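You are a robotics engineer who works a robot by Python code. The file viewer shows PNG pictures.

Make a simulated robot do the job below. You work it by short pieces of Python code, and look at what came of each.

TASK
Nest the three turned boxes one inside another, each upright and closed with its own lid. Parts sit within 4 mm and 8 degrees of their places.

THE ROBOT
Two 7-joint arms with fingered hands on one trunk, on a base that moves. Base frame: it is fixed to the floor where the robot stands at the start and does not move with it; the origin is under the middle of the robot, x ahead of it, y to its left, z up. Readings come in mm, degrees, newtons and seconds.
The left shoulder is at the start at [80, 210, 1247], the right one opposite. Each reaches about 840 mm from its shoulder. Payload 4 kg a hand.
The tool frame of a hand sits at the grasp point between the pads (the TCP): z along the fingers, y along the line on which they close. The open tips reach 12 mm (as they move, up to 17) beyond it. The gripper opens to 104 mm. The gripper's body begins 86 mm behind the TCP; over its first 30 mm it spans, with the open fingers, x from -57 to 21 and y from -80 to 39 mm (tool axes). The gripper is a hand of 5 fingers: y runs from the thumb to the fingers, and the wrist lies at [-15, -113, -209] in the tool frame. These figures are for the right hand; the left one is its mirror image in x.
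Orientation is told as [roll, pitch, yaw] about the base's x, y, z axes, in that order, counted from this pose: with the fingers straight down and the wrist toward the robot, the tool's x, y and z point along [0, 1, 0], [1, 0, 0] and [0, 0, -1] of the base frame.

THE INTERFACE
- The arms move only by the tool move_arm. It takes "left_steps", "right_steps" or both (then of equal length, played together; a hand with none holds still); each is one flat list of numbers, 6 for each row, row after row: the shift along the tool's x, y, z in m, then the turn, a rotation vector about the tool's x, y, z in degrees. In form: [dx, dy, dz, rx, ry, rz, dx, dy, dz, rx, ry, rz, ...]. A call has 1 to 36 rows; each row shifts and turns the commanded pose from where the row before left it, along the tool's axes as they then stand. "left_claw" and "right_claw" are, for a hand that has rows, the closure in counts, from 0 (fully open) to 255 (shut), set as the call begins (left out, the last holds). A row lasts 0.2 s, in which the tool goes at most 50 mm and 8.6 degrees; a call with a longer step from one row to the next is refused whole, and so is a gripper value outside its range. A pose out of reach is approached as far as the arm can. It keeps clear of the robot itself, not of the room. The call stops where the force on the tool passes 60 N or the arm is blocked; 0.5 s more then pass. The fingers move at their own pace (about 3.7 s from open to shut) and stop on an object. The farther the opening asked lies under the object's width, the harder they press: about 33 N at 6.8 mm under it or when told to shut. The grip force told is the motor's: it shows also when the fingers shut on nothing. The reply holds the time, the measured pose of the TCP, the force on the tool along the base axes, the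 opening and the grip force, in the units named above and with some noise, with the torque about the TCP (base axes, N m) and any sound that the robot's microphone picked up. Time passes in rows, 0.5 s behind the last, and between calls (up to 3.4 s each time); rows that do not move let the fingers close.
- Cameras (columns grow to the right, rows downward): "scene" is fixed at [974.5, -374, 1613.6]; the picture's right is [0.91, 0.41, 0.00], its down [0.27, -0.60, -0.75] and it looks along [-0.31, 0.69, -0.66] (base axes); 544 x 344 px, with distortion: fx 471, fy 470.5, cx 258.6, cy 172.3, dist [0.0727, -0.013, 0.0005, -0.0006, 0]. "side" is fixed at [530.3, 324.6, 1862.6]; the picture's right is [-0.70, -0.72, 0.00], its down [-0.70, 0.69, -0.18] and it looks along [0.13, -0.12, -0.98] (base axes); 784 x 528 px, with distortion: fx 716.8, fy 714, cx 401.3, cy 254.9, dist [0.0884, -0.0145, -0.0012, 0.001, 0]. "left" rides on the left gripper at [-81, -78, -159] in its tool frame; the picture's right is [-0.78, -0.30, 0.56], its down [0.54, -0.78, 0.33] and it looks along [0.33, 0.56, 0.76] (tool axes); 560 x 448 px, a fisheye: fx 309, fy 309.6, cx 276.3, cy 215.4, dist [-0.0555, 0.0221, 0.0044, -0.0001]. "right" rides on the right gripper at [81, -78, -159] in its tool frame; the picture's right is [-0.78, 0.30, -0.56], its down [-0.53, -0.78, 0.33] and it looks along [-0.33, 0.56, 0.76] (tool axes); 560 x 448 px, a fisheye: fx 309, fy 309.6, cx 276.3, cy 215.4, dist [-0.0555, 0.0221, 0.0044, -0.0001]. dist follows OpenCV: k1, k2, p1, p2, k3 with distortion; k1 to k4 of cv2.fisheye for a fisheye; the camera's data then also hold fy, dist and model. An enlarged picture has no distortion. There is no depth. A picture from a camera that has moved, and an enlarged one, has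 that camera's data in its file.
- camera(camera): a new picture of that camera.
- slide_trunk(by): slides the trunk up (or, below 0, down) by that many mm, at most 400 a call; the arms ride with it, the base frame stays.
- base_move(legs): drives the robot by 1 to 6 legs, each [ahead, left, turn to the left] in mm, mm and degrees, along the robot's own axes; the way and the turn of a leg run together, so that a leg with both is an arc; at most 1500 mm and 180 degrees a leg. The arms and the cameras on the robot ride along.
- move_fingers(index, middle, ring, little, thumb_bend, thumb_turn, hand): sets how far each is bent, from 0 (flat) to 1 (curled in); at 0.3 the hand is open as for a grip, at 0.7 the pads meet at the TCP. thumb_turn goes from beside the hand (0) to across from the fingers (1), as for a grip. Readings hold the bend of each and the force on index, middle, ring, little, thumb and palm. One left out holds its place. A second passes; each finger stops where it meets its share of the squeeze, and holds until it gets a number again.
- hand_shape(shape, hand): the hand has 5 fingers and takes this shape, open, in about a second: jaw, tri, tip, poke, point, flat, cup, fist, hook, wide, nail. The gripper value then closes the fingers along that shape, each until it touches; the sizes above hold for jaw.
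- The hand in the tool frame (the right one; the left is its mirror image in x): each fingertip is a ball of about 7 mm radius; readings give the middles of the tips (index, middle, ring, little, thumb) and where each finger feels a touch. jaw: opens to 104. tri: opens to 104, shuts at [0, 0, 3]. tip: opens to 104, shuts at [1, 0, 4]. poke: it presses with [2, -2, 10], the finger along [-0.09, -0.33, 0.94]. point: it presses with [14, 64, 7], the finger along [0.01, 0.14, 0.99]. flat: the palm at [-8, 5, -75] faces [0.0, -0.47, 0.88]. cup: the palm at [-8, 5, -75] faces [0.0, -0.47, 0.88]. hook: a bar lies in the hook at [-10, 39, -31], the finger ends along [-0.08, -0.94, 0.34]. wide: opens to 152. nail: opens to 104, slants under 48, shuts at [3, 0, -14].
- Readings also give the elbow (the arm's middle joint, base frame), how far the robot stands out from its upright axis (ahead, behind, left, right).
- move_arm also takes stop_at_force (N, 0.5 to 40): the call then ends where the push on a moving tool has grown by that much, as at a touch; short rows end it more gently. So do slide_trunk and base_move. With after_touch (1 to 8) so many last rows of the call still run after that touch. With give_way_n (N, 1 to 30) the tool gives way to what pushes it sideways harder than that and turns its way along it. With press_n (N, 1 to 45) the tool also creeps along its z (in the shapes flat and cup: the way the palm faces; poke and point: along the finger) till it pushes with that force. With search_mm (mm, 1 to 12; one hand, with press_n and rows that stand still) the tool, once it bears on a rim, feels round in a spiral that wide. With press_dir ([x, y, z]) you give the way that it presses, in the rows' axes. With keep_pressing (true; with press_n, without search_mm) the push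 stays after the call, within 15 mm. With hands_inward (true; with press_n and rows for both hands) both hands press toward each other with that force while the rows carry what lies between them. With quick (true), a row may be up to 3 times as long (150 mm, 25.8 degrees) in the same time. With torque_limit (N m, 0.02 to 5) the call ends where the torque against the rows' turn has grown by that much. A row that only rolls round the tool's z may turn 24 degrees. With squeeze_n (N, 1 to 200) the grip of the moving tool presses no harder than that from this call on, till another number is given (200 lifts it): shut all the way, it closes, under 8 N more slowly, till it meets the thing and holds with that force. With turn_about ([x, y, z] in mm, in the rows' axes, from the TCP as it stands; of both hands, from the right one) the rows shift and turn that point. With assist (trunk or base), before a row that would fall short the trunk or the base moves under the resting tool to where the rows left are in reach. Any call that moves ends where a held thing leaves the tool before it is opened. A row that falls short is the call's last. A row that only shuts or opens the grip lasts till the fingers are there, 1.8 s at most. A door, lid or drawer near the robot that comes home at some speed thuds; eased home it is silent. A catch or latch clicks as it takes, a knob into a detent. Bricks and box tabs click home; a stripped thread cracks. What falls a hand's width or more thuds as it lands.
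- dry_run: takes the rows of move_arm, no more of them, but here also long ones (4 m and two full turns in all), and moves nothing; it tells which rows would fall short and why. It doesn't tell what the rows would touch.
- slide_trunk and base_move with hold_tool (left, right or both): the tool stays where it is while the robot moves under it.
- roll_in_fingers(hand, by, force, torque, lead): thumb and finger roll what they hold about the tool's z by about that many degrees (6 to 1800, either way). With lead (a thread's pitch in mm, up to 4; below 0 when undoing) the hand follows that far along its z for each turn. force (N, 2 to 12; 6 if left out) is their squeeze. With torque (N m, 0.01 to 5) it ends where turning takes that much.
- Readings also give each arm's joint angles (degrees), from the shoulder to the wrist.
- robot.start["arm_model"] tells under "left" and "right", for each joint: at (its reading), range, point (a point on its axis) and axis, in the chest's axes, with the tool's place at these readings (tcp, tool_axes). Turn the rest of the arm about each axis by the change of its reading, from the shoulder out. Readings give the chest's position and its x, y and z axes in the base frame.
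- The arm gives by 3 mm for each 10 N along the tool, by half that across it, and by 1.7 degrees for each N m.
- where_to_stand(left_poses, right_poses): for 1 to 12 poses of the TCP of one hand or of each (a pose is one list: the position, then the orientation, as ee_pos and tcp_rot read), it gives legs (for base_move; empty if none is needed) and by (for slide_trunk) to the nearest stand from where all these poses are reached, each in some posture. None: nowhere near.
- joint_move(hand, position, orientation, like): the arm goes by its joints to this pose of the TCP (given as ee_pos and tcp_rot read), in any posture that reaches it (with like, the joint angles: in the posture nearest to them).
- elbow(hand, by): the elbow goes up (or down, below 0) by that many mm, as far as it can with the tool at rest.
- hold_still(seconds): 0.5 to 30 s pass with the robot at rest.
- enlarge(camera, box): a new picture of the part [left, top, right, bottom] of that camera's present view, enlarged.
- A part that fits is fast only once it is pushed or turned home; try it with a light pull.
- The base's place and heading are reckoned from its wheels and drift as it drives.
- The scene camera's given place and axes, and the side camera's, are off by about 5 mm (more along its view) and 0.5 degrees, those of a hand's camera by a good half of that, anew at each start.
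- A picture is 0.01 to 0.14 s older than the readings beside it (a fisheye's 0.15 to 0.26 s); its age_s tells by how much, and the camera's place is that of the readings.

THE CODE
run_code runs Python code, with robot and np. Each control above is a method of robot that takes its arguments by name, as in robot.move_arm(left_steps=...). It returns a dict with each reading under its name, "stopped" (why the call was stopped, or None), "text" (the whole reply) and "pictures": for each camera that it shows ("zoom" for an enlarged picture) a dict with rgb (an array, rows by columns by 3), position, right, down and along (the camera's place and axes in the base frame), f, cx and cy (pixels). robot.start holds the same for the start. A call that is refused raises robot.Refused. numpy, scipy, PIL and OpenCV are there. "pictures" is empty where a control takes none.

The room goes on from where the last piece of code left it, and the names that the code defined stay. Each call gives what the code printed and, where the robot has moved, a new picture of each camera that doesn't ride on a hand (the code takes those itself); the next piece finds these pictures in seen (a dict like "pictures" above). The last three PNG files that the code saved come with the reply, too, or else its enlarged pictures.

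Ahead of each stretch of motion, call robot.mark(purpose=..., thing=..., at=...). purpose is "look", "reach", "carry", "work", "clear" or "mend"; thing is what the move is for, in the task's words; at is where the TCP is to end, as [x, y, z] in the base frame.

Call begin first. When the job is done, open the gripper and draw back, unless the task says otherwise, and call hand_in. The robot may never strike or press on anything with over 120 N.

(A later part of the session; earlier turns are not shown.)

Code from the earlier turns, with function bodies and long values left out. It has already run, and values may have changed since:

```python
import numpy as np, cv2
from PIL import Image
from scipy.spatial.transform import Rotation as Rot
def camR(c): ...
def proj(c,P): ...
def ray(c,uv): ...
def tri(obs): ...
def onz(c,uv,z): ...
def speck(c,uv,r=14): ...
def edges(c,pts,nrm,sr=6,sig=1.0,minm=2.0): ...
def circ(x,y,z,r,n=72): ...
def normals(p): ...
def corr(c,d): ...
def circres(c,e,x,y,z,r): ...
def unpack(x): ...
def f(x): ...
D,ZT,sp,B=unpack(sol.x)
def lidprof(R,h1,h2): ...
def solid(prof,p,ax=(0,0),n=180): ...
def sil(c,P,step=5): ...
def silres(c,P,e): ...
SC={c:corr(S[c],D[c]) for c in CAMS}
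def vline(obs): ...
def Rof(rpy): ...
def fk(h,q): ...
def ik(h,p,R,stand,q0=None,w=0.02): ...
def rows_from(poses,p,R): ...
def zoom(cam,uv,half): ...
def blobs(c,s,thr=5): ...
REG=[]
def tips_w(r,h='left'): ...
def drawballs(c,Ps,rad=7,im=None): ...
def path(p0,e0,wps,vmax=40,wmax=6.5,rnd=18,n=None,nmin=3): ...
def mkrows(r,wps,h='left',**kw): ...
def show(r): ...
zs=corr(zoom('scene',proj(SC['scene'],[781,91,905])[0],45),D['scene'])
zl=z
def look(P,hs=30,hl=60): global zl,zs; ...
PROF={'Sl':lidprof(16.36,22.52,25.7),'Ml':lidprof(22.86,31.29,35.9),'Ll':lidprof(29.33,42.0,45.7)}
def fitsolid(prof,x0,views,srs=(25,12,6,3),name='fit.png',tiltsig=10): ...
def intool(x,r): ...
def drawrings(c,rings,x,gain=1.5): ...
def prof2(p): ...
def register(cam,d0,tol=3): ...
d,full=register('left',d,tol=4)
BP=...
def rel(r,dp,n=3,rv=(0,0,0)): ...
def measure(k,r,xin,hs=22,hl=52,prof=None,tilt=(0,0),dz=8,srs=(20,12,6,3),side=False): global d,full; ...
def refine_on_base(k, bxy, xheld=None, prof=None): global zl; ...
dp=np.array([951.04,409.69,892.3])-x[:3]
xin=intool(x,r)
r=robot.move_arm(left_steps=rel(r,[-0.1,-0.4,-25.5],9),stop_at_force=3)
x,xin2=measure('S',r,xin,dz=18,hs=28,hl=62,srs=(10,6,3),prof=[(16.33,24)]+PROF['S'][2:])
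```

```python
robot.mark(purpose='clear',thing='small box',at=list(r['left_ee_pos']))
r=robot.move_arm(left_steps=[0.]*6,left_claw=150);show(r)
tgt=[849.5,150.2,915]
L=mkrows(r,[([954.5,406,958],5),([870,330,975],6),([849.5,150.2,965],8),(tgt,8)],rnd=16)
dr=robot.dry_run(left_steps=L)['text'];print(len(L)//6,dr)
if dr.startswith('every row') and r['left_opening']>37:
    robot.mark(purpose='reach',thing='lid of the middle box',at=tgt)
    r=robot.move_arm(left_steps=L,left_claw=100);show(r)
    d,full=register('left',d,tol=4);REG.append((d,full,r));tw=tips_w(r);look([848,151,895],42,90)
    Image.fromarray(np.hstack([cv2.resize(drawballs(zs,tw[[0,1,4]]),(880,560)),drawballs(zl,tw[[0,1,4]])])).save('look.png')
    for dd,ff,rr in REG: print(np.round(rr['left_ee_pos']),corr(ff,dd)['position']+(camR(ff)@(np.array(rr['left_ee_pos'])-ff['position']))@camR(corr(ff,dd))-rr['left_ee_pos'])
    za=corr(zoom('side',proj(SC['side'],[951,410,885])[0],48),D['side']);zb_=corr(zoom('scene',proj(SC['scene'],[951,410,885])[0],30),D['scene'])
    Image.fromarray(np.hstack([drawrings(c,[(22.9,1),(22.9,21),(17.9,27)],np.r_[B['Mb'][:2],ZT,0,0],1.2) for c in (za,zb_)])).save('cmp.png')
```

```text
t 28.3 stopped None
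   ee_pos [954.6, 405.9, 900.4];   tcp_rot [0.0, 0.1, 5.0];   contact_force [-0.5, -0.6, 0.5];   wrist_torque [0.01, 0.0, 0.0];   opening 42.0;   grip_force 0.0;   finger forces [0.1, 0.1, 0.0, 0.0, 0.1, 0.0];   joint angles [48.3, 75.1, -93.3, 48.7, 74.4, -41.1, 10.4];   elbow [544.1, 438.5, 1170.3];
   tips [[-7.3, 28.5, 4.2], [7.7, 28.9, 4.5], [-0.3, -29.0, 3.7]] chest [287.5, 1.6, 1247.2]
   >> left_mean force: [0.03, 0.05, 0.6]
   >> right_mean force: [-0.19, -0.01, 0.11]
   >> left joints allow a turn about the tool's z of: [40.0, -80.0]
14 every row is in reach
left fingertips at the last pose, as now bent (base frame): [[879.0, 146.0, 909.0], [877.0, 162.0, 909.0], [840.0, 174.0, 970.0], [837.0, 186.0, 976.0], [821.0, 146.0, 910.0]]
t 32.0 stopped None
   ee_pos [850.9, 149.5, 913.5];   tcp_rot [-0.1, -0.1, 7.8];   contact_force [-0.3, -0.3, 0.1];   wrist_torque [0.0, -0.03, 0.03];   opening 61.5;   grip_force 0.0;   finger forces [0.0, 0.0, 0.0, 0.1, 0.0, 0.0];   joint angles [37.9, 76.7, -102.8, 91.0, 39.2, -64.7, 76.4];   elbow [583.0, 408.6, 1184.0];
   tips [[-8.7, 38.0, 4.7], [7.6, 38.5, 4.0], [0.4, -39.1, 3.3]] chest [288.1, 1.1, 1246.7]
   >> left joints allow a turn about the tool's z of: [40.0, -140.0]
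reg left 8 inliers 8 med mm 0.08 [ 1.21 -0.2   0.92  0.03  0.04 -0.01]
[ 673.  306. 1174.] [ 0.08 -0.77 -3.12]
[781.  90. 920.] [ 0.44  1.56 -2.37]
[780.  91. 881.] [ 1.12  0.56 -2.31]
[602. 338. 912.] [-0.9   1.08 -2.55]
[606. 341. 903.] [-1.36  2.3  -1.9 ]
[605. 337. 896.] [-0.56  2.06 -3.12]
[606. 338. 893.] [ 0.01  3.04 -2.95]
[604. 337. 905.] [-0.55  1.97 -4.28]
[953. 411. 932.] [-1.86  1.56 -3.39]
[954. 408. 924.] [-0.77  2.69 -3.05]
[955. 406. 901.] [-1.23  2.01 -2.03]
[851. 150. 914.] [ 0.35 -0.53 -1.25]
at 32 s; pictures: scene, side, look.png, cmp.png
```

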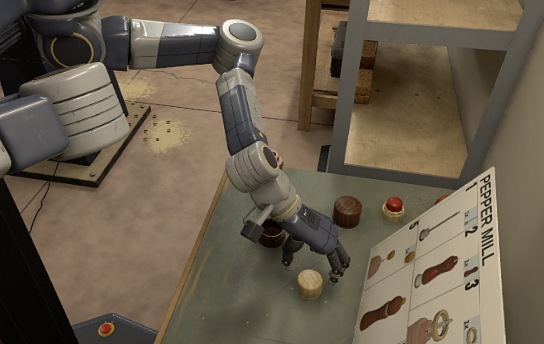

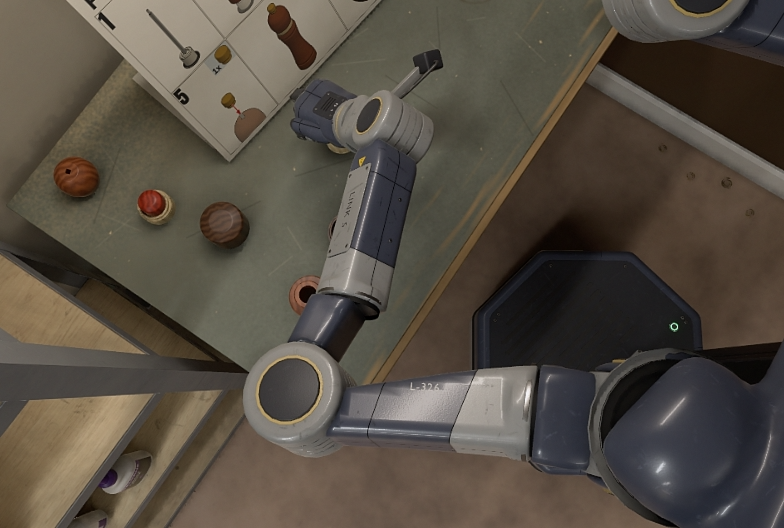

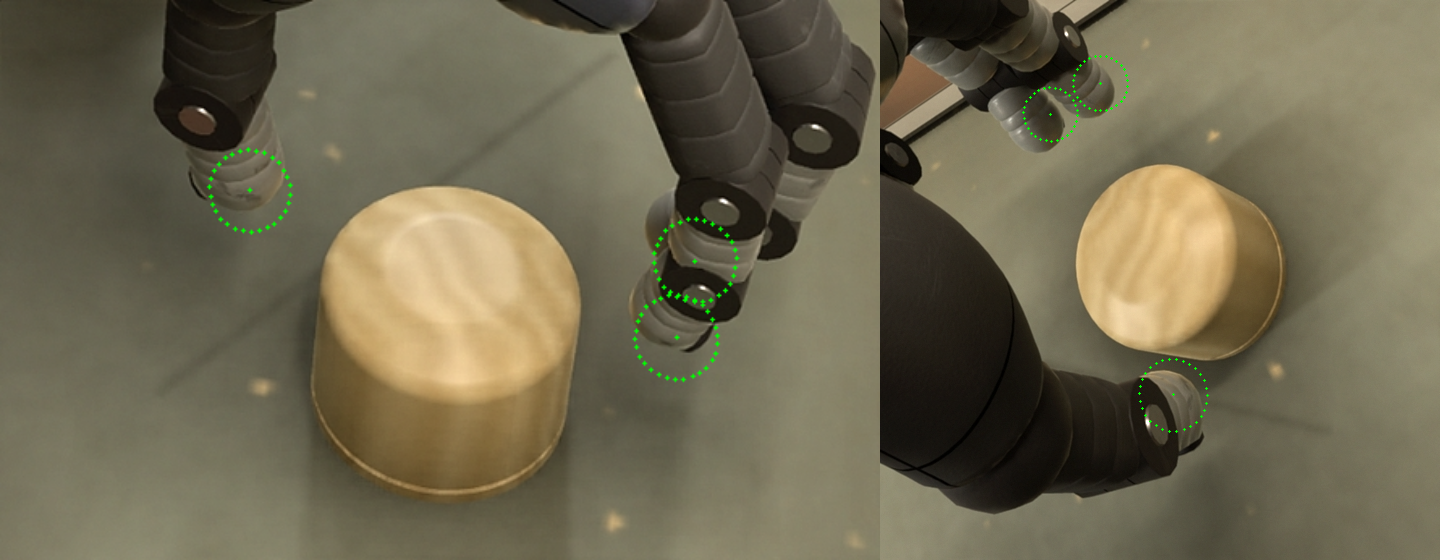

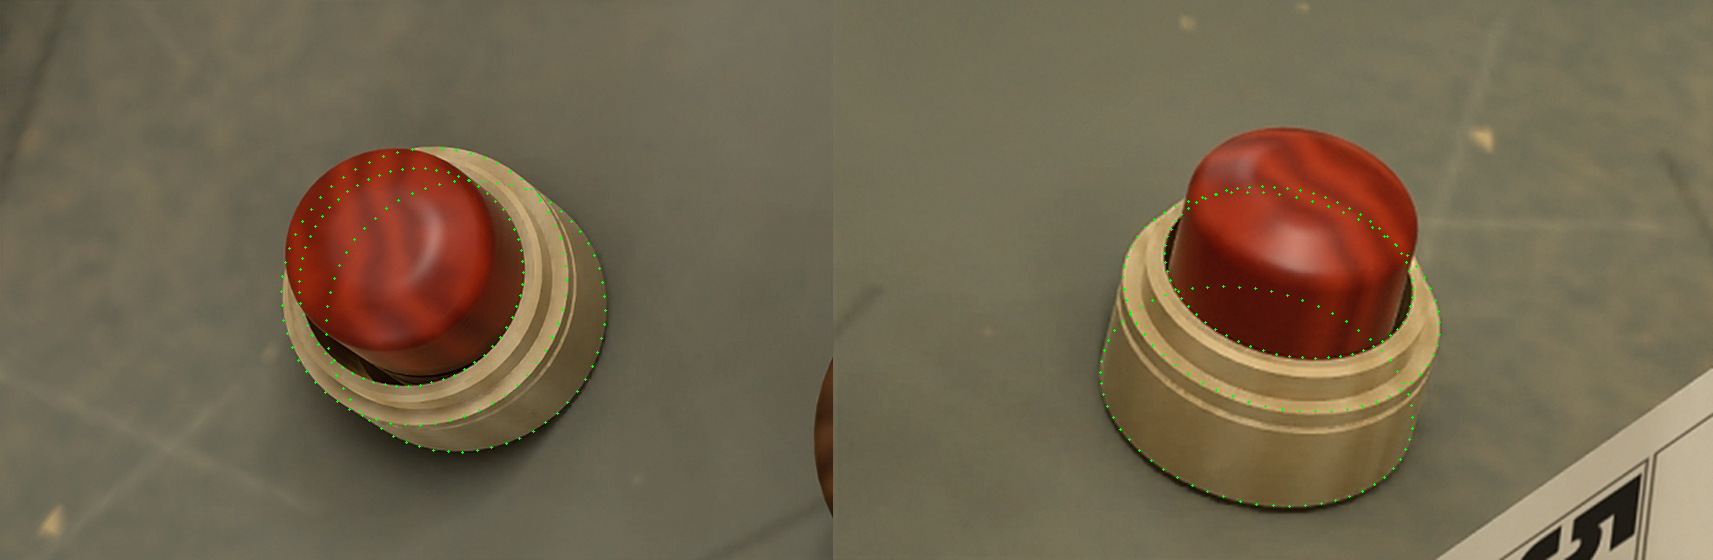

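```python
dp=np.array([-1.2,2.2,-28.5])
robot.mark(purpose='reach',thing='lid of the middle box',at=list(np.array(r['left_ee_pos'])+dp))
r=robot.move_arm(left_steps=rel(r,dp,4));show(r)
r=robot.move_arm(left_steps=[0.]*6,left_claw=255,squeeze_n=25);show(r)
x,xin=measure('Ml',r,np.array([0,-1,r['left_ee_pos'][2]-ZT]),dz=16,hs=32,hl=68,srs=(20,12,6,3))
```

```text
t 33.1 stopped None
   ee_pos [848.5, 153.2, 884.2];   tcp_rot [-0.1, -0.1, 7.7];   contact_force [-0.6, 0.1, -0.9];   wrist_torque [-0.03, 0.0, -0.01];   opening 61.5;   grip_force 0.0;   finger forces [0.0, 0.0, 0.0, 0.0, 0.0, 0.0];   joint angles [38.3, 73.1, -104.9, 88.9, 35.3, -62.2, 77.1];   elbow [580.2, 400.2, 1168.5];
   tips [[-8.7, 38.0, 4.7], [7.6, 38.5, 4.0], [0.4, -39.1, 3.3]] chest [288.2, 1.1, 1246.7]
   >> left joints allow a turn about the tool's z of: [40.0, -130.0]
t 35.0 stopped None
   ee_pos [848.5, 153.1, 884.7];   tcp_rot [-0.1, -0.1, 7.8];   contact_force [0.6, -0.5, 0.9];   wrist_torque [-0.01, 0.03, 0.01];   opening 36.0;   grip_force 19.6;   finger forces [10.1, 7.6, 0.1, 0.0, 17.3, 0.0];   joint angles [38.3, 73.1, -104.9, 89.0, 35.3, -62.2, 77.1];   elbow [580.2, 400.2, 1168.5];
   tips [[-9.2, 26.5, 4.3], [9.5, 24.1, 3.8], [-0.2, -27.2, 3.0]] chest [288.1, 1.1, 1246.7]
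   >> left_mean force: [-0.01, -0.02, 0.24]
   >> left_touch: [[-8.2, 23.4, 3.5], [6.7, 19.6, 4.6], -, -, [-1.6, -21.8, 3.1]]
   >> right_mean force: [-0.05, 0.11, -0.02]
   >> left joints allow a turn about the tool's z of: [40.0, -130.0]
reg left 7 inliers 7 med mm 0.06 [ 0.83  1.41  1.68  0.08  0.13 -0.05]
fit [847.58 150.61 862.94   1.11   0.45] inl [(147, 165), (214, 223)]
in tool [-2.31 -1.28 21.76]
at 35 s; pictures: scene, side, look.png, fit.png
```

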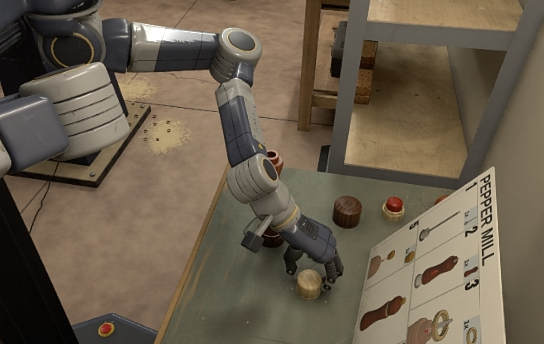

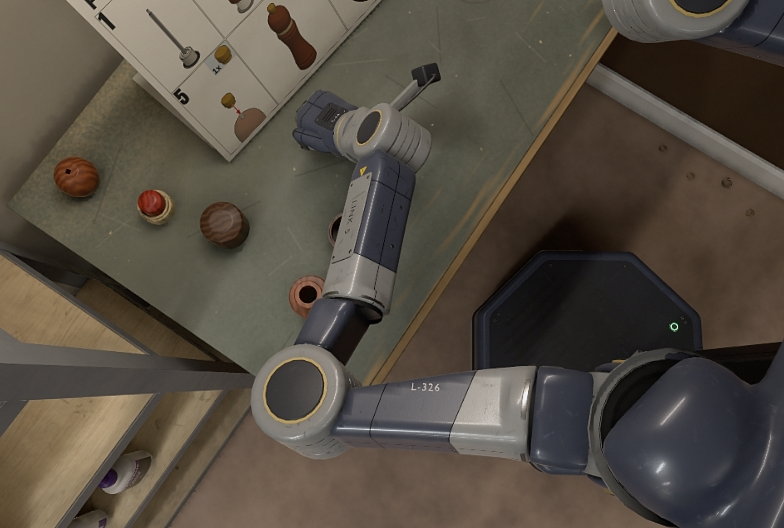

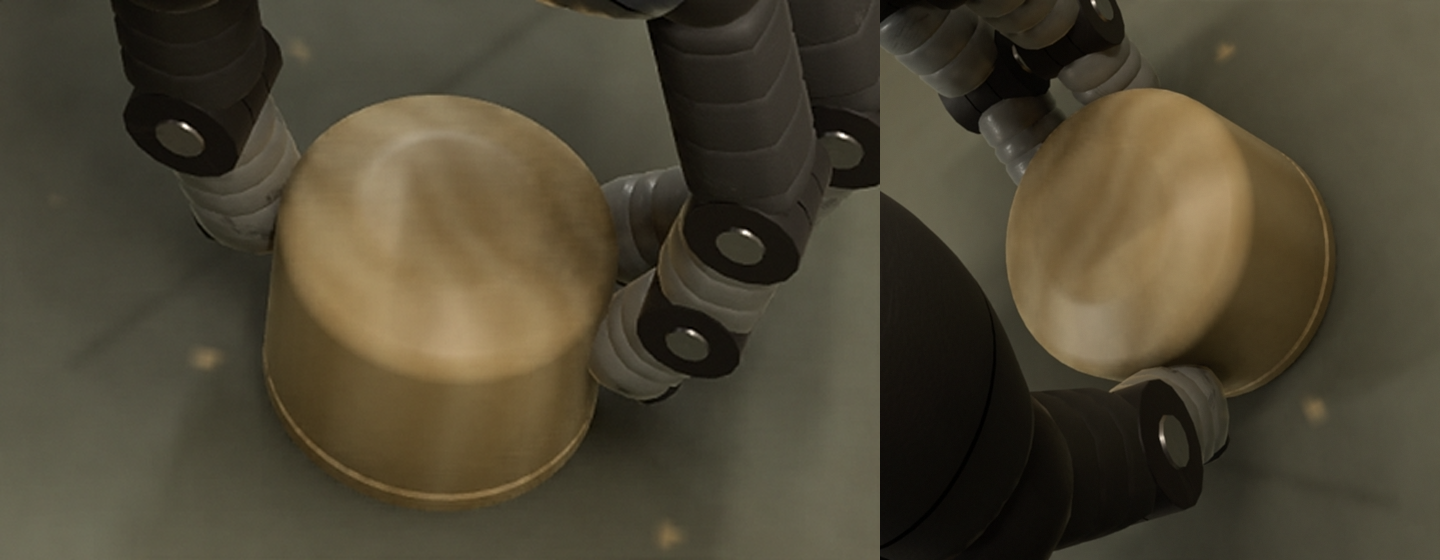

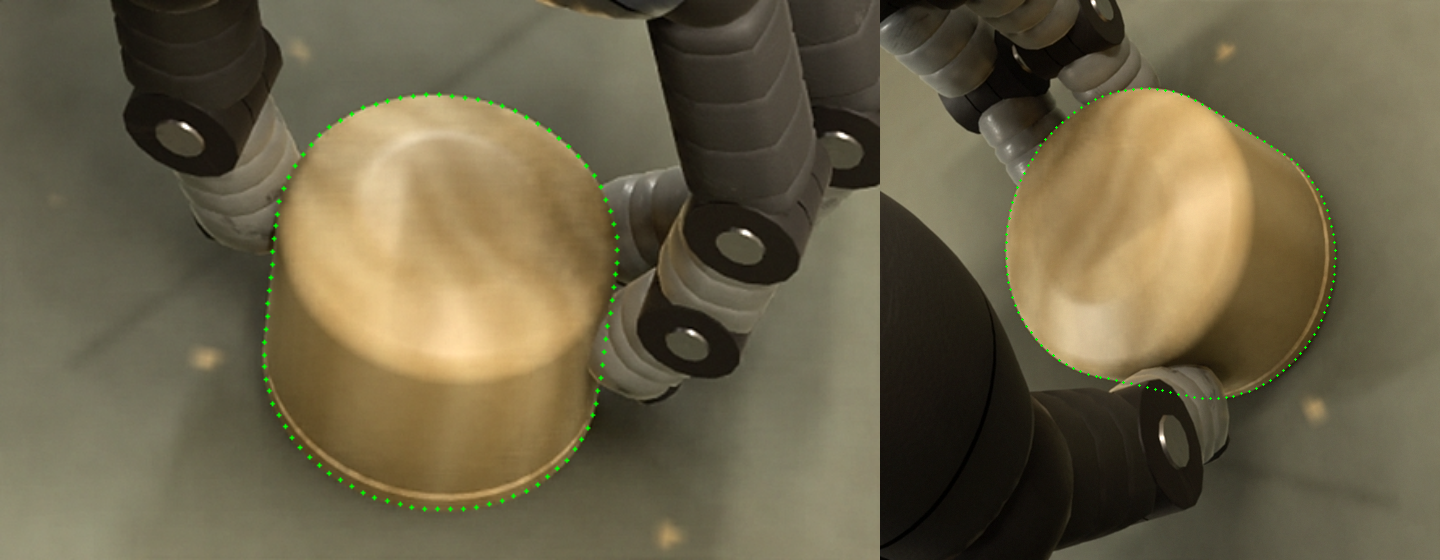

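```python
def camoff(i=-1):
    dd,ff,rr=REG[i];c=corr(ff,dd);return c['position']+(camR(ff)@(np.array(rr['left_ee_pos'])-ff['position']))@camR(c)-rr['left_ee_pos']
held=Rof(r['left_tcp_rot']).T@(x[:3]-r['left_ee_pos']-camoff());print(camoff(),held)
offMb=np.array([-1.3,2.1,-2.8])
tgt=np.array([951.0,409.5,916])-offMb-Rof([0,0,5])@held;print(tgt)
L=mkrows(r,[([848.5,153,945],8),([870,320,975],6),([tgt[0],tgt[1],975],5),(tgt,5)],rnd=15)
dr=robot.dry_run(left_steps=L)['text'];print(len(L)//6,dr)
if dr.startswith('every row'):
    robot.mark(purpose='carry',thing='lid of the middle box',at=list(tgt))
    r=robot.move_arm(left_steps=L);show(r)
    d=REG[8][0]
    x,xin=measure('Ml',r,held+Rof([0,0,5]).T@offMb,dz=-8,hs=36,hl=80,srs=(25,15,8,5,3))
```

```text
[-0.65  1.07 -2.01] [-3.46 -0.78 19.76]
[952.78 410.91 938.56]
13 every row is in reach
left fingertips at the last pose, as now bent (base frame): [[979.0, 404.0, 935.0], [975.0, 422.0, 935.0], [942.0, 435.0, 999.0], [941.0, 445.0, 1005.0], [925.0, 408.0, 936.0]]
t 38.9 stopped None
   ee_pos [952.3, 410.1, 938.6];   tcp_rot [0.0, -0.2, 5.1];   contact_force [0.3, -0.1, -0.1];   wrist_torque [0.01, -0.02, -0.02];   opening 33.4;   grip_force 24.8;   finger forces [14.3, 10.3, 0.0, 0.0, 23.8, 0.0];   joint angles [50.4, 80.0, -93.5, 52.6, 76.8, -44.4, 11.7];   elbow [539.6, 450.5, 1193.6];
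   tips [[-9.2, 26.5, 4.3], [9.8, 22.8, 3.2], [-0.2, -27.2, 3.0]] chest [287.3, 1.3, 1244.8]
   >> left_touch: [[-7.9, 22.5, 4.1], [7.3, 18.7, 3.2], -, -, [-1.0, -22.0, 3.6]]
   >> left joints allow a turn about the tool's z of: [50.0, -90.0]
reg left 3 inliers 3 med mm 0.06 [ 0.7   2.18  1.3   0.06 -0.01  0.11]
fit [949.24 408.68 916.05   1.56   0.56] inl [(123, 141), (156, 180)]
in tool [-1.14 -3.25 22.54]
at 39 s; pictures: scene, side, look.png, fit.png
```

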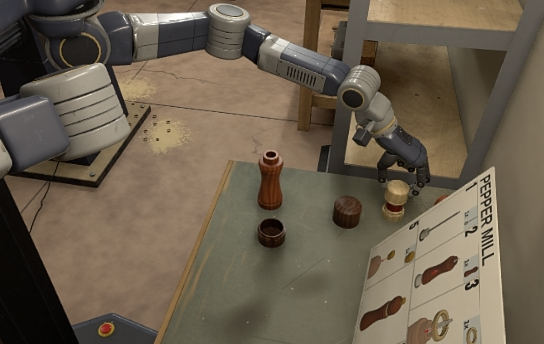

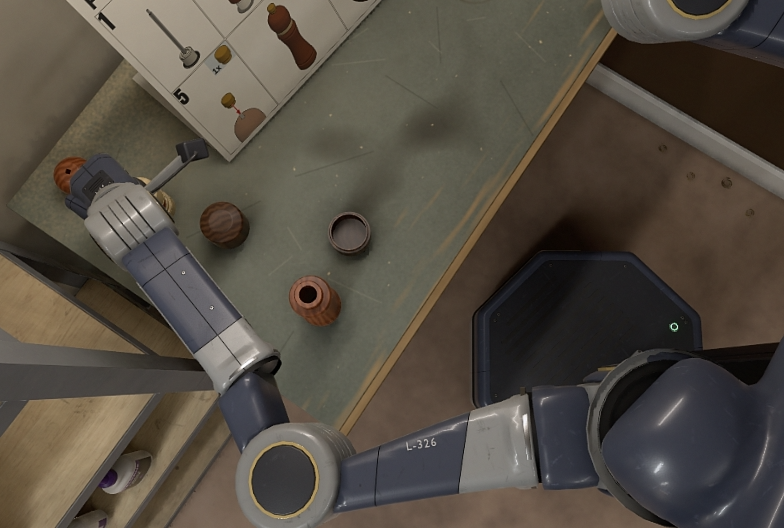

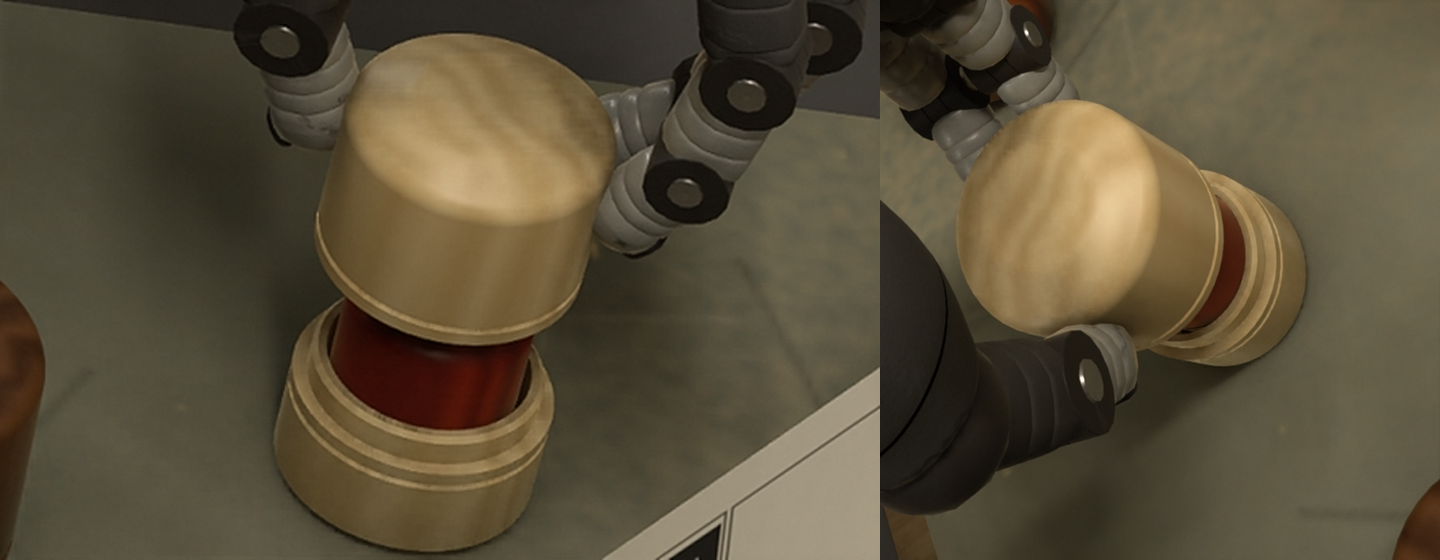

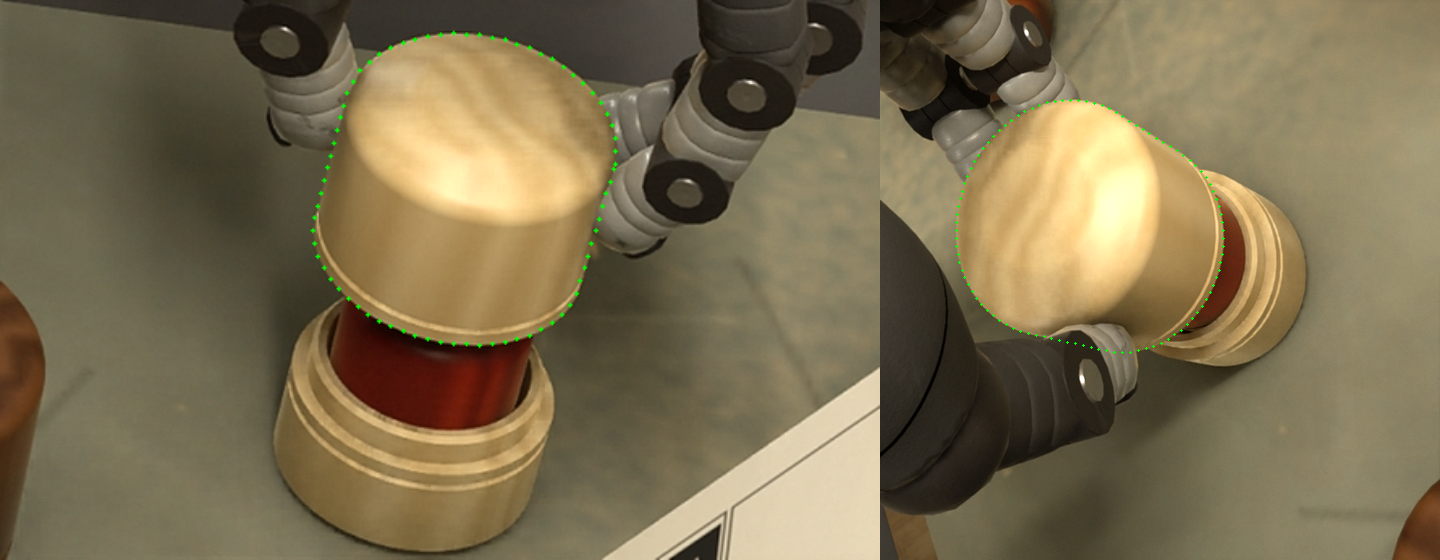

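```python
R=Rof(r['left_tcp_rot']);R2=Rot.from_rotvec(np.radians([-0.8,-0.3,0])).as_matrix()@R
L=rows_from([(np.array(p),R2) for p in [(1.0,0.7,-2.5),(1.5,1.2,-8),(1.5,1.2,-14),(1.5,1.2,-19.5),(1.5,1.2,-22.5)]],np.zeros(3),R)
robot.mark(purpose='carry',thing='lid of the middle box',at=[953.8,411.3,916])
r=robot.move_arm(left_steps=L,stop_at_force=4);show(r)
x,xin=measure('Ml',r,xin,dz=3,hs=32,hl=72,srs=(14,8,5,3))
MbXY=[951.1,409.45]
refine_on_base('Mb',MbXY,x,PROF['Ml'])
x=fitsolid(PROF['Ml'],x,[zs,zl],srs=(8,5,3),tiltsig=30);xin=intool(x,r);print(xin,x[:2]-MbXY)
```

```text
t 40.4 stopped None
   ee_pos [953.7, 412.3, 916.1];   tcp_rot [-0.4, -0.4, 5.1];   contact_force [0.4, -0.5, -0.6];   wrist_torque [0.03, 0.0, 0.01];   opening 33.4;   grip_force 24.6;   finger forces [14.3, 10.3, 0.0, 0.1, 23.8, 0.0];   joint angles [49.8, 77.6, -94.6, 50.1, 77.6, -41.5, 9.9];   elbow [540.6, 446.4, 1186.6];
   tips [[-9.2, 26.5, 4.3], [9.8, 22.8, 3.2], [-0.2, -27.2, 3.0]] chest [287.6, 1.2, 1247.6]
   >> left_touch: [[-8.1, 22.3, 4.1], [6.7, 19.2, 4.0], -, -, [-1.4, -21.0, 3.4]]
   >> left joints allow a turn about the tool's z of: [40.0, -90.0]
reg left 2 inliers 2 med mm 0.09 [-0.04  2.18  0.5   0.1   0.02  0.17]
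fit [950.06 410.29 894.31   1.03   0.29] inl [(97, 145), (153, 186)]
in tool [-1.53 -3.96 21.78]
cam shift from base [ 0.6   0.25 -1.36] 0 74
fit [949.97 411.04 893.99   4.1    0.34] inl [(136, 151), (132, 182)]
[-0.77 -3.99 22.09] [-1.13  1.59]
at 40 s; pictures: scene, side, look.png, fit.png
```

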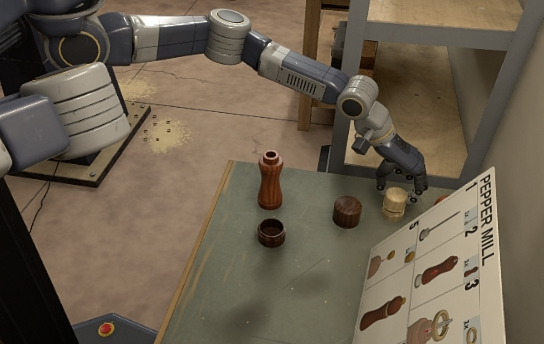

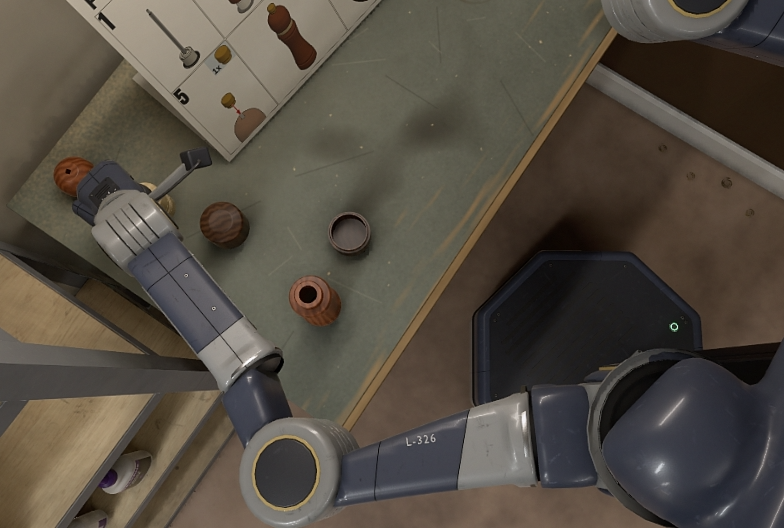

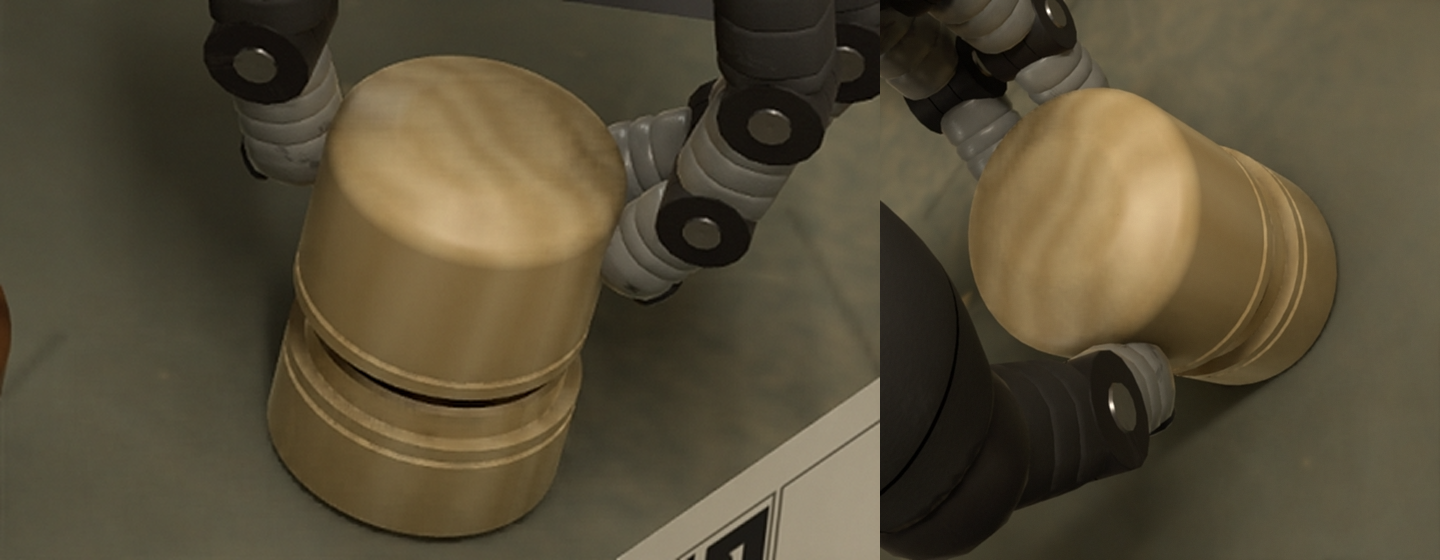

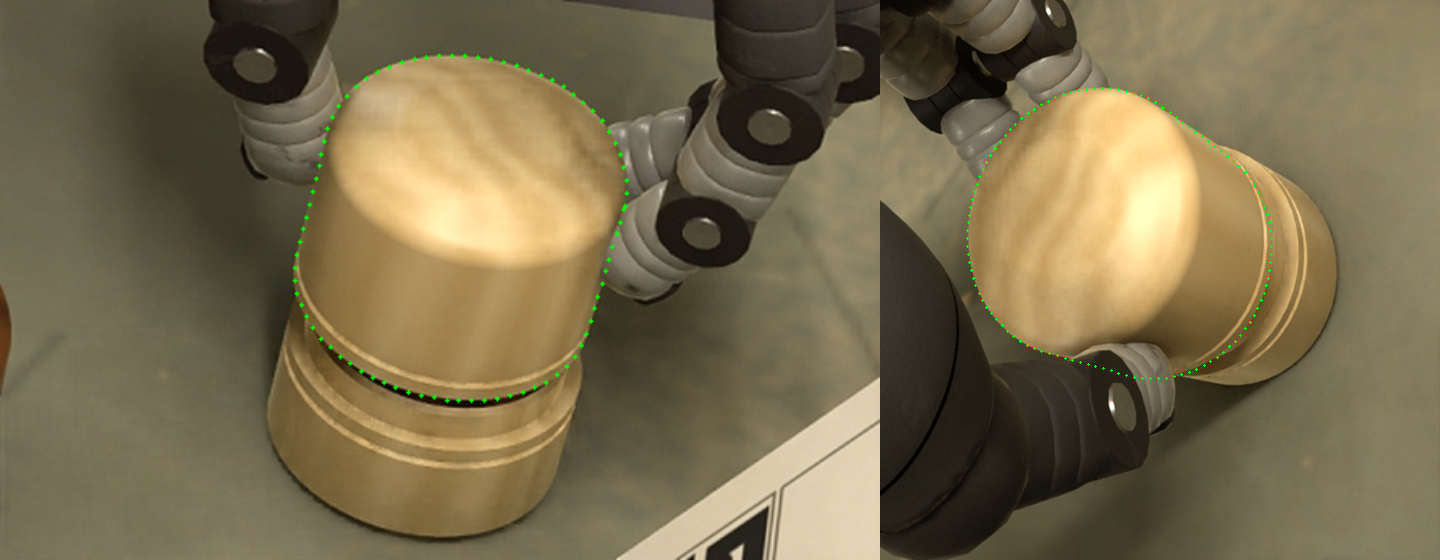

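```python
robot.mark(purpose='carry',thing='lid of the middle box',at=[954.6,411.4,906.5])
R=Rof(r['left_tcp_rot'])
L=rows_from([(np.array(p),R) for p in [(0.7,-0.7,-1.4),(0.9,-0.9,-3.3),(0.9,-0.9,-5.1),(0.9,-0.9,-6.9),(0.9,-0.9,-8.7),(0.9,-0.9,-10.5)]],np.zeros(3),R)
r=robot.move_arm(left_steps=L,stop_at_force=4);show(r)
x,xin2=measure('Ml',r,xin,dz=6,hs=32,hl=72,srs=(10,6,3))
```

```text
t 42.1 stopped None
   ee_pos [953.1, 411.6, 906.9];   tcp_rot [-0.3, -0.4, 5.1];   contact_force [0.7, 0.3, 3.4];   wrist_torque [-0.03, -0.02, 0.01];   opening 33.3;   grip_force 25.1;   finger forces [15.2, 12.9, 0.0, 0.1, 24.4, 0.0];   joint angles [49.0, 76.4, -94.5, 48.8, 77.1, -40.5, 9.5];   elbow [541.4, 441.0, 1177.8];
   tips [[-9.2, 26.5, 4.3], [7.2, 22.3, 4.2], [-0.2, -27.2, 3.0]] chest [287.2, 1.1, 1247.6]
   >> left_touch: [[-7.6, 22.9, 4.0], [6.3, 20.6, 4.8], -, -, [-1.6, -21.4, 2.4]]
   >> left joints allow a turn about the tool's z of: [40.0, -80.0]
reg left 2 inliers 2 med mm 0.09 [0.27 2.3  1.85 0.11 0.05 0.16]
fit [951.47 410.38 883.56   2.28   0.05] inl [(93, 154), (100, 166)]
in tool [-0.95 -1.9  23.33]
at 42 s; pictures: scene, side, look.png, fit.png
```

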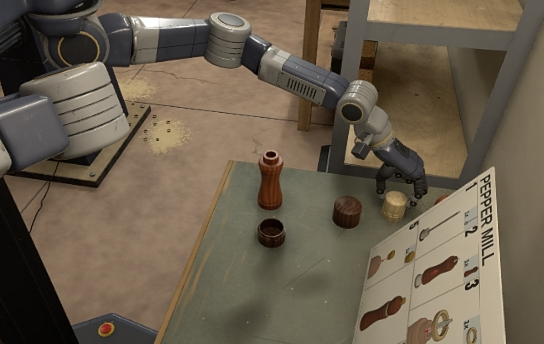

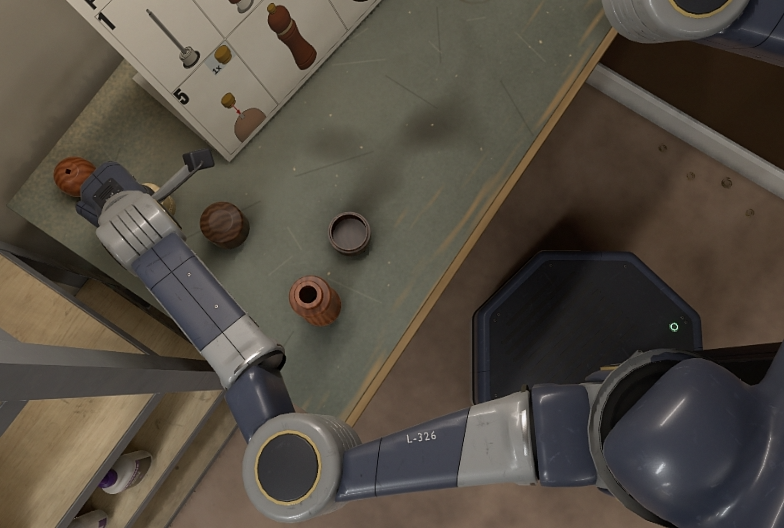

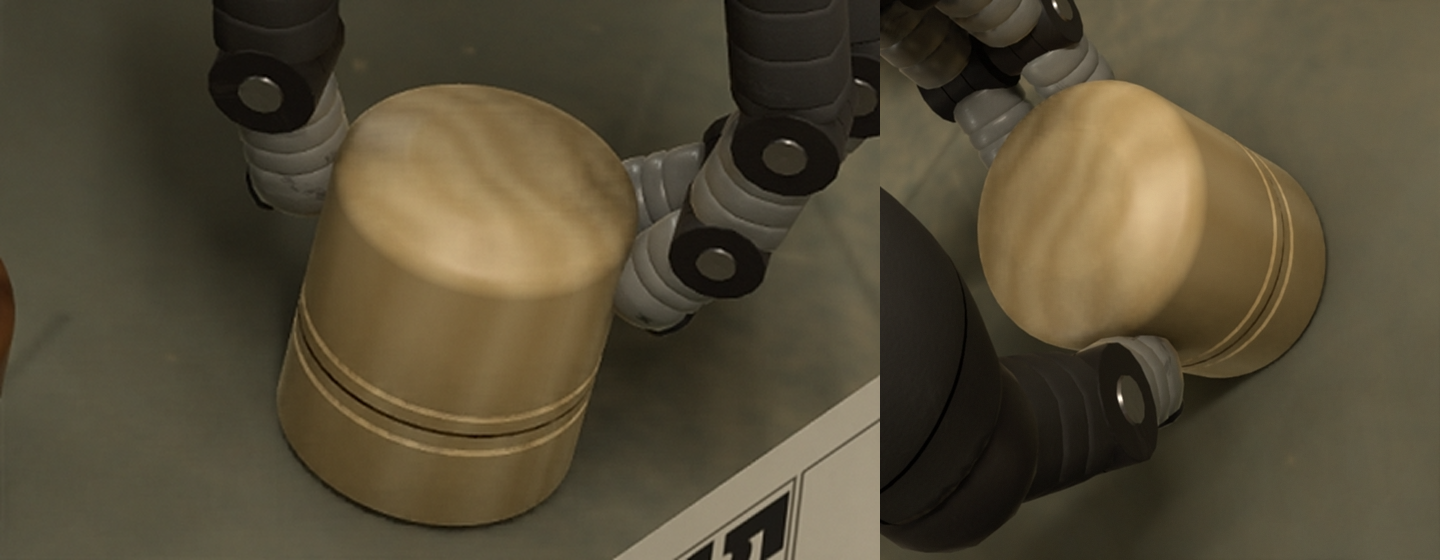

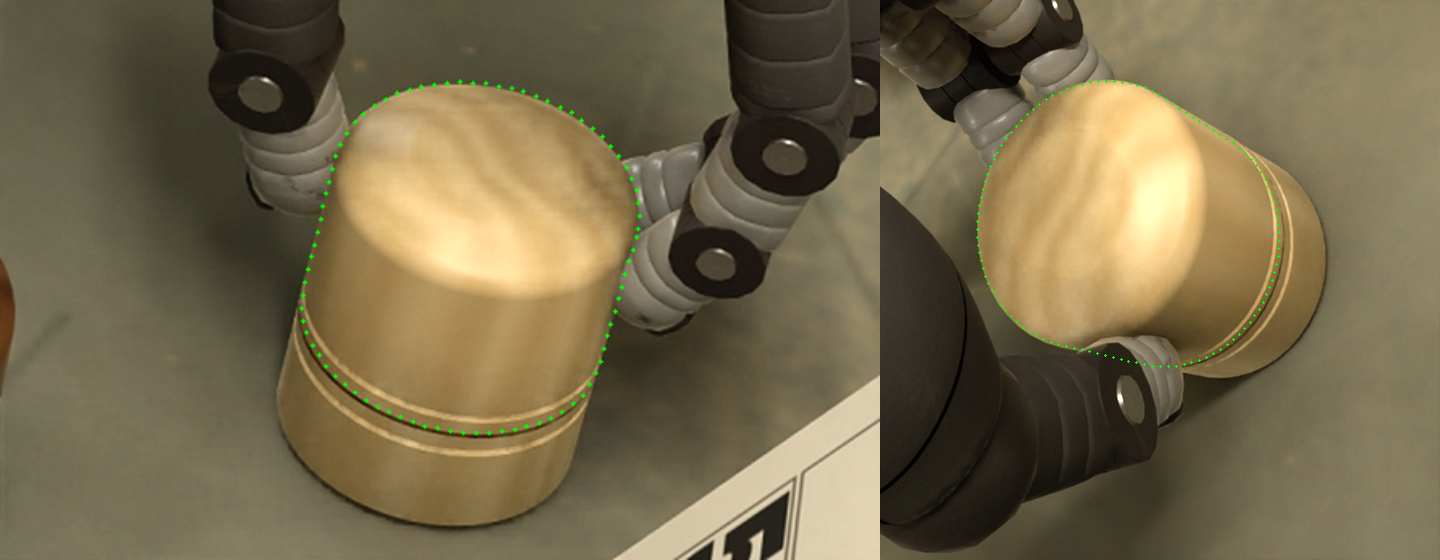

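```python
robot.mark(purpose='work',thing='lid of the middle box',at=[953.1,411.6,905])
r=robot.move_arm(left_steps=[0.]*30,press_n=15);show(r)
if 'snap' in r['text']:
    robot.mark(purpose='work',thing='lid of the middle box',at=[953,411.6,916])
    r=robot.move_arm(left_steps=rel(r,[0,0,16],3));show(r)
x,xin=measure('M',r,xin2+[0,0,20.5],dz=26,hs=32,hl=72,srs=(14,8,5,3))
```

```text
t 43.3 stopped None
   ee_pos [954.5, 410.7, 904.4];   tcp_rot [-0.5, -0.6, 5.1];   contact_force [-1.9, 2.0, 12.4];   wrist_torque [0.0, 0.05, -0.01];   opening 33.9;   grip_force 25.3;   finger forces [15.3, 13.0, 0.0, 0.0, 26.0, 0.0];   joint angles [48.6, 75.9, -94.2, 47.8, 77.0, -40.0, 8.9];   elbow [542.9, 441.5, 1175.1];
   tips [[-8.1, 25.5, 4.1], [7.2, 22.3, 4.2], [-0.2, -27.2, 3.0]] chest [283.9, 0.3, 1247.1]
   >> left_mean force: [-0.96, 1.61, 9.91]
   >> left_touch: [[-8.9, 22.0, 4.5], [6.4, 18.9, 4.3], -, -, [-1.7, -22.8, 3.5]]
   >> right_mean force: [-0.03, -0.03, -0.14]
   >> left joints allow a turn about the tool's z of: [40.0, -80.0]
   >> heard: snap
t 44.2 stopped None
   ee_pos [953.9, 410.6, 912.7];   tcp_rot [-0.4, -0.2, 5.2];   contact_force [-0.1, -0.5, -0.6];   wrist_torque [0.0, 0.0, 0.02];   opening 33.7;   grip_force 24.7;   finger forces [15.4, 12.4, 0.0, 0.1, 24.2, 0.0];   joint angles [49.3, 76.7, -93.8, 49.3, 76.7, -41.5, 9.6];   elbow [541.0, 445.0, 1180.9];
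   tips [[-8.1, 25.5, 4.1], [7.2, 22.3, 4.2], [-0.2, -27.2, 3.0]] chest [288.1, 1.7, 1247.8]
   >> left_touch: [[-8.1, 22.0, 4.2], [6.5, 19.0, 3.5], -, -, [-1.2, -23.3, 3.1]]
   >> left joints allow a turn about the tool's z of: [40.0, -90.0]
reg left 2 inliers 2 med mm 0.08 [1.27 2.83 2.23 0.12 0.02 0.13]
fit [950.69 408.5  868.09  -0.04   0.57] inl [(120, 190), (139, 181)]
in tool [-1.49 -3.54 44.61]
at 44 s; pictures: scene, side, look.png, fit.png
```

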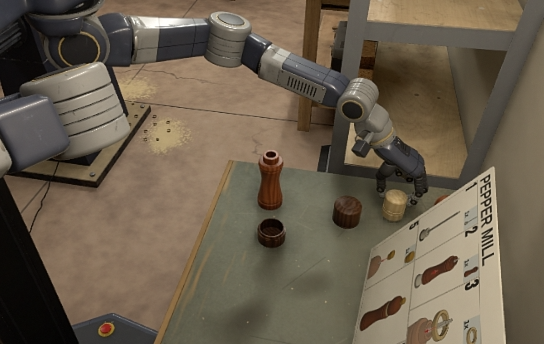

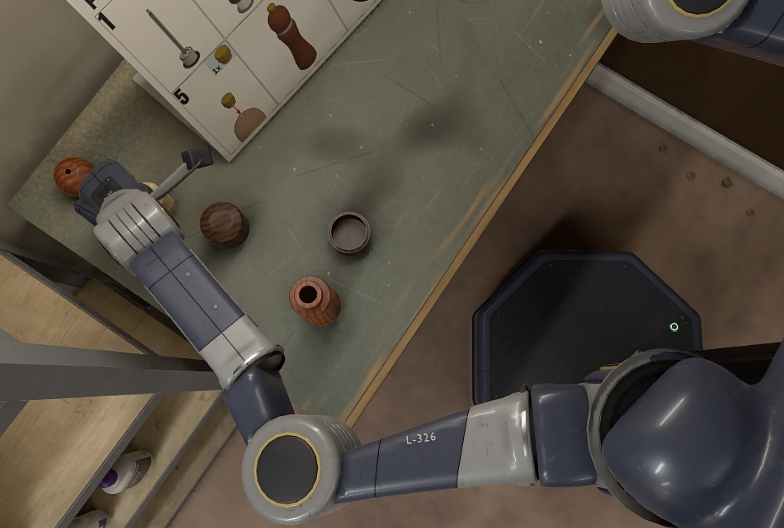

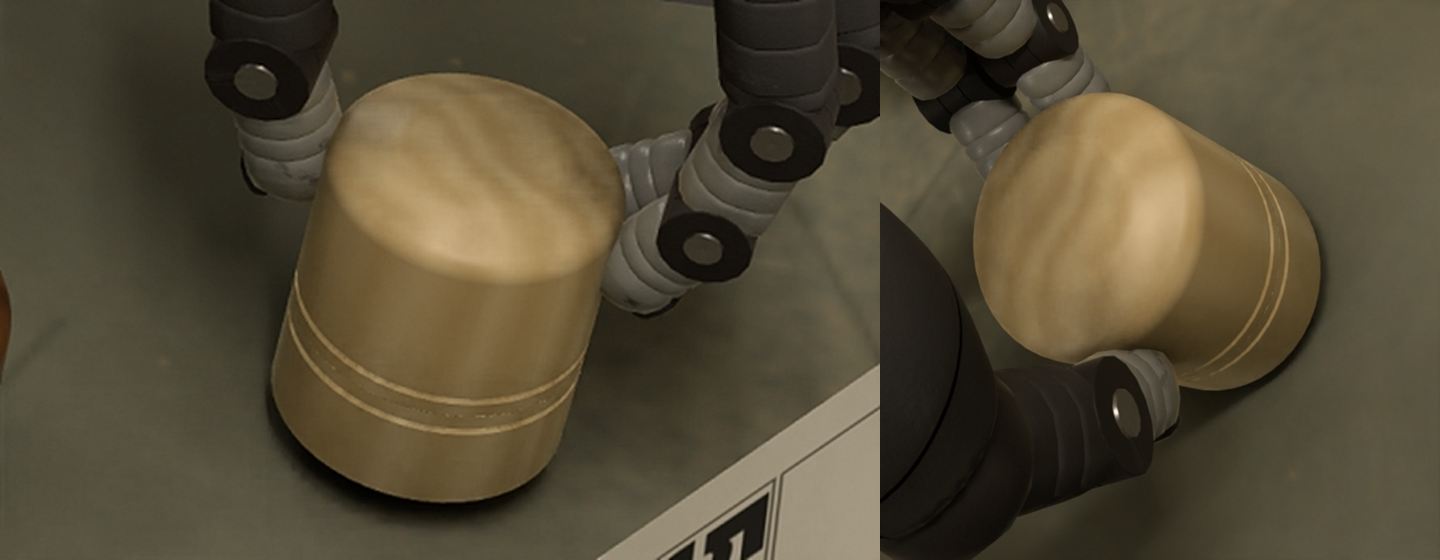

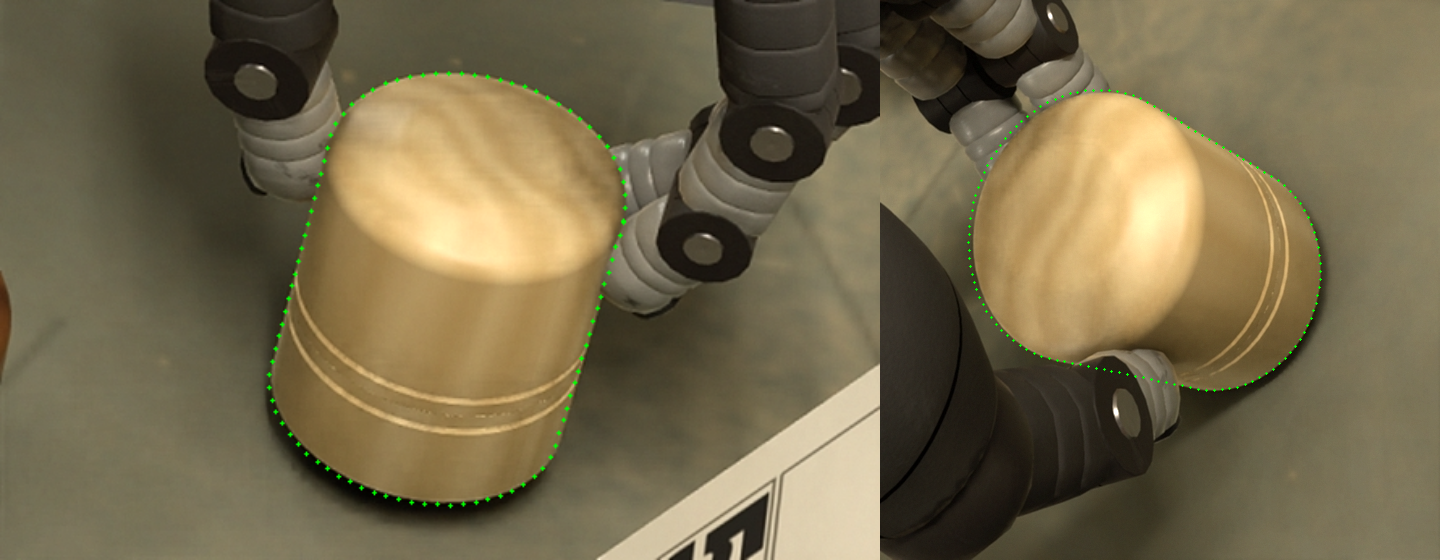

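```python
held=Rof(r['left_tcp_rot']).T@(x[:3]-r['left_ee_pos']-camoff());print(camoff(),held)
offLb=np.array([-0.3,1.2,-2.5])
tgt=np.array([733.86,241.53,903])-offLb-Rof([0,0,24])@held;print(tgt)
L=mkrows(r,[([953,410,975],5),([860,315,990],15),([tgt[0]+8,tgt[1],980],24),(tgt,24)],rnd=14,vmax=36)
dr=robot.dry_run(left_steps=L)['text'];print(len(L)//6,dr)
if dr.startswith('every row'):
    robot.mark(purpose='carry',thing='middle box',at=list(tgt))
    r=robot.move_arm(left_steps=L);show(r)
    d=REG[12][0]
    x,xin=measure('M',r,held+Rof([0,0,24]).T@offLb,dz=12,hs=42,hl=80,srs=(25,15,8,5,3))
    refine_on_base('Lb',B['Lb'][:2],x,PROF['M'])
    x=fitsolid(PROF['M'],x,[zs,zl],srs=(8,5,3),tiltsig=30);xin=intool(x,r);print(xin,x[:3]-B['Lb'][:3])
```

```text
[-1.8   1.26 -3.45] [-2.93 -1.86 41.17]
[734.67 243.76 946.67]
14 every row is in reach
left fingertips at the last pose, as now bent (base frame): [[762.0, 247.0, 942.0], [753.0, 261.0, 942.0], [721.0, 266.0, 1012.0], [715.0, 276.0, 1016.0], [710.0, 233.0, 943.0]]
t 47.4 stopped None
   ee_pos [734.4, 244.5, 945.1];   tcp_rot [-0.5, 0.3, 24.0];   contact_force [-0.5, 0.1, -0.3];   wrist_torque [0.03, 0.03, 0.0];   opening 33.7;   grip_force 25.1;   finger forces [14.4, 13.5, 0.1, 0.1, 22.9, 0.0];   joint angles [60.8, 82.3, -107.9, 118.6, 36.6, -77.1, 93.1];   elbow [493.9, 478.8, 1214.7];
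   tips [[-8.3, 27.2, 4.0], [7.2, 22.3, 4.2], [-0.2, -27.2, 3.0]] chest [287.6, 0.6, 1247.5]
   >> left_touch: [[-7.8, 22.1, 3.9], [6.3, 20.3, 3.3], -, -, [-0.9, -22.7, 2.0]]
   >> left joints allow a turn about the tool's z of: [50.0, -90.0]
reg left 15 inliers 15 med mm 0.15 [ 1.57 -0.07  1.77  0.09  0.01 -0.04]
fit [733.73 239.47 903.02   0.31   0.5 ] inl [(111, 155), (168, 200)]
in tool [-3.95 -2.44 42.13]
cam shift from base [-0.11  0.09 -0.32] 43 99
fit [733.63 239.57 902.76   0.44   0.42] inl [(84, 152), (171, 200)]
[-3.82 -2.49 42.39] [-0.23 -1.96  8.17]
at 48 s; pictures: scene, side, look.png, fit.png
```

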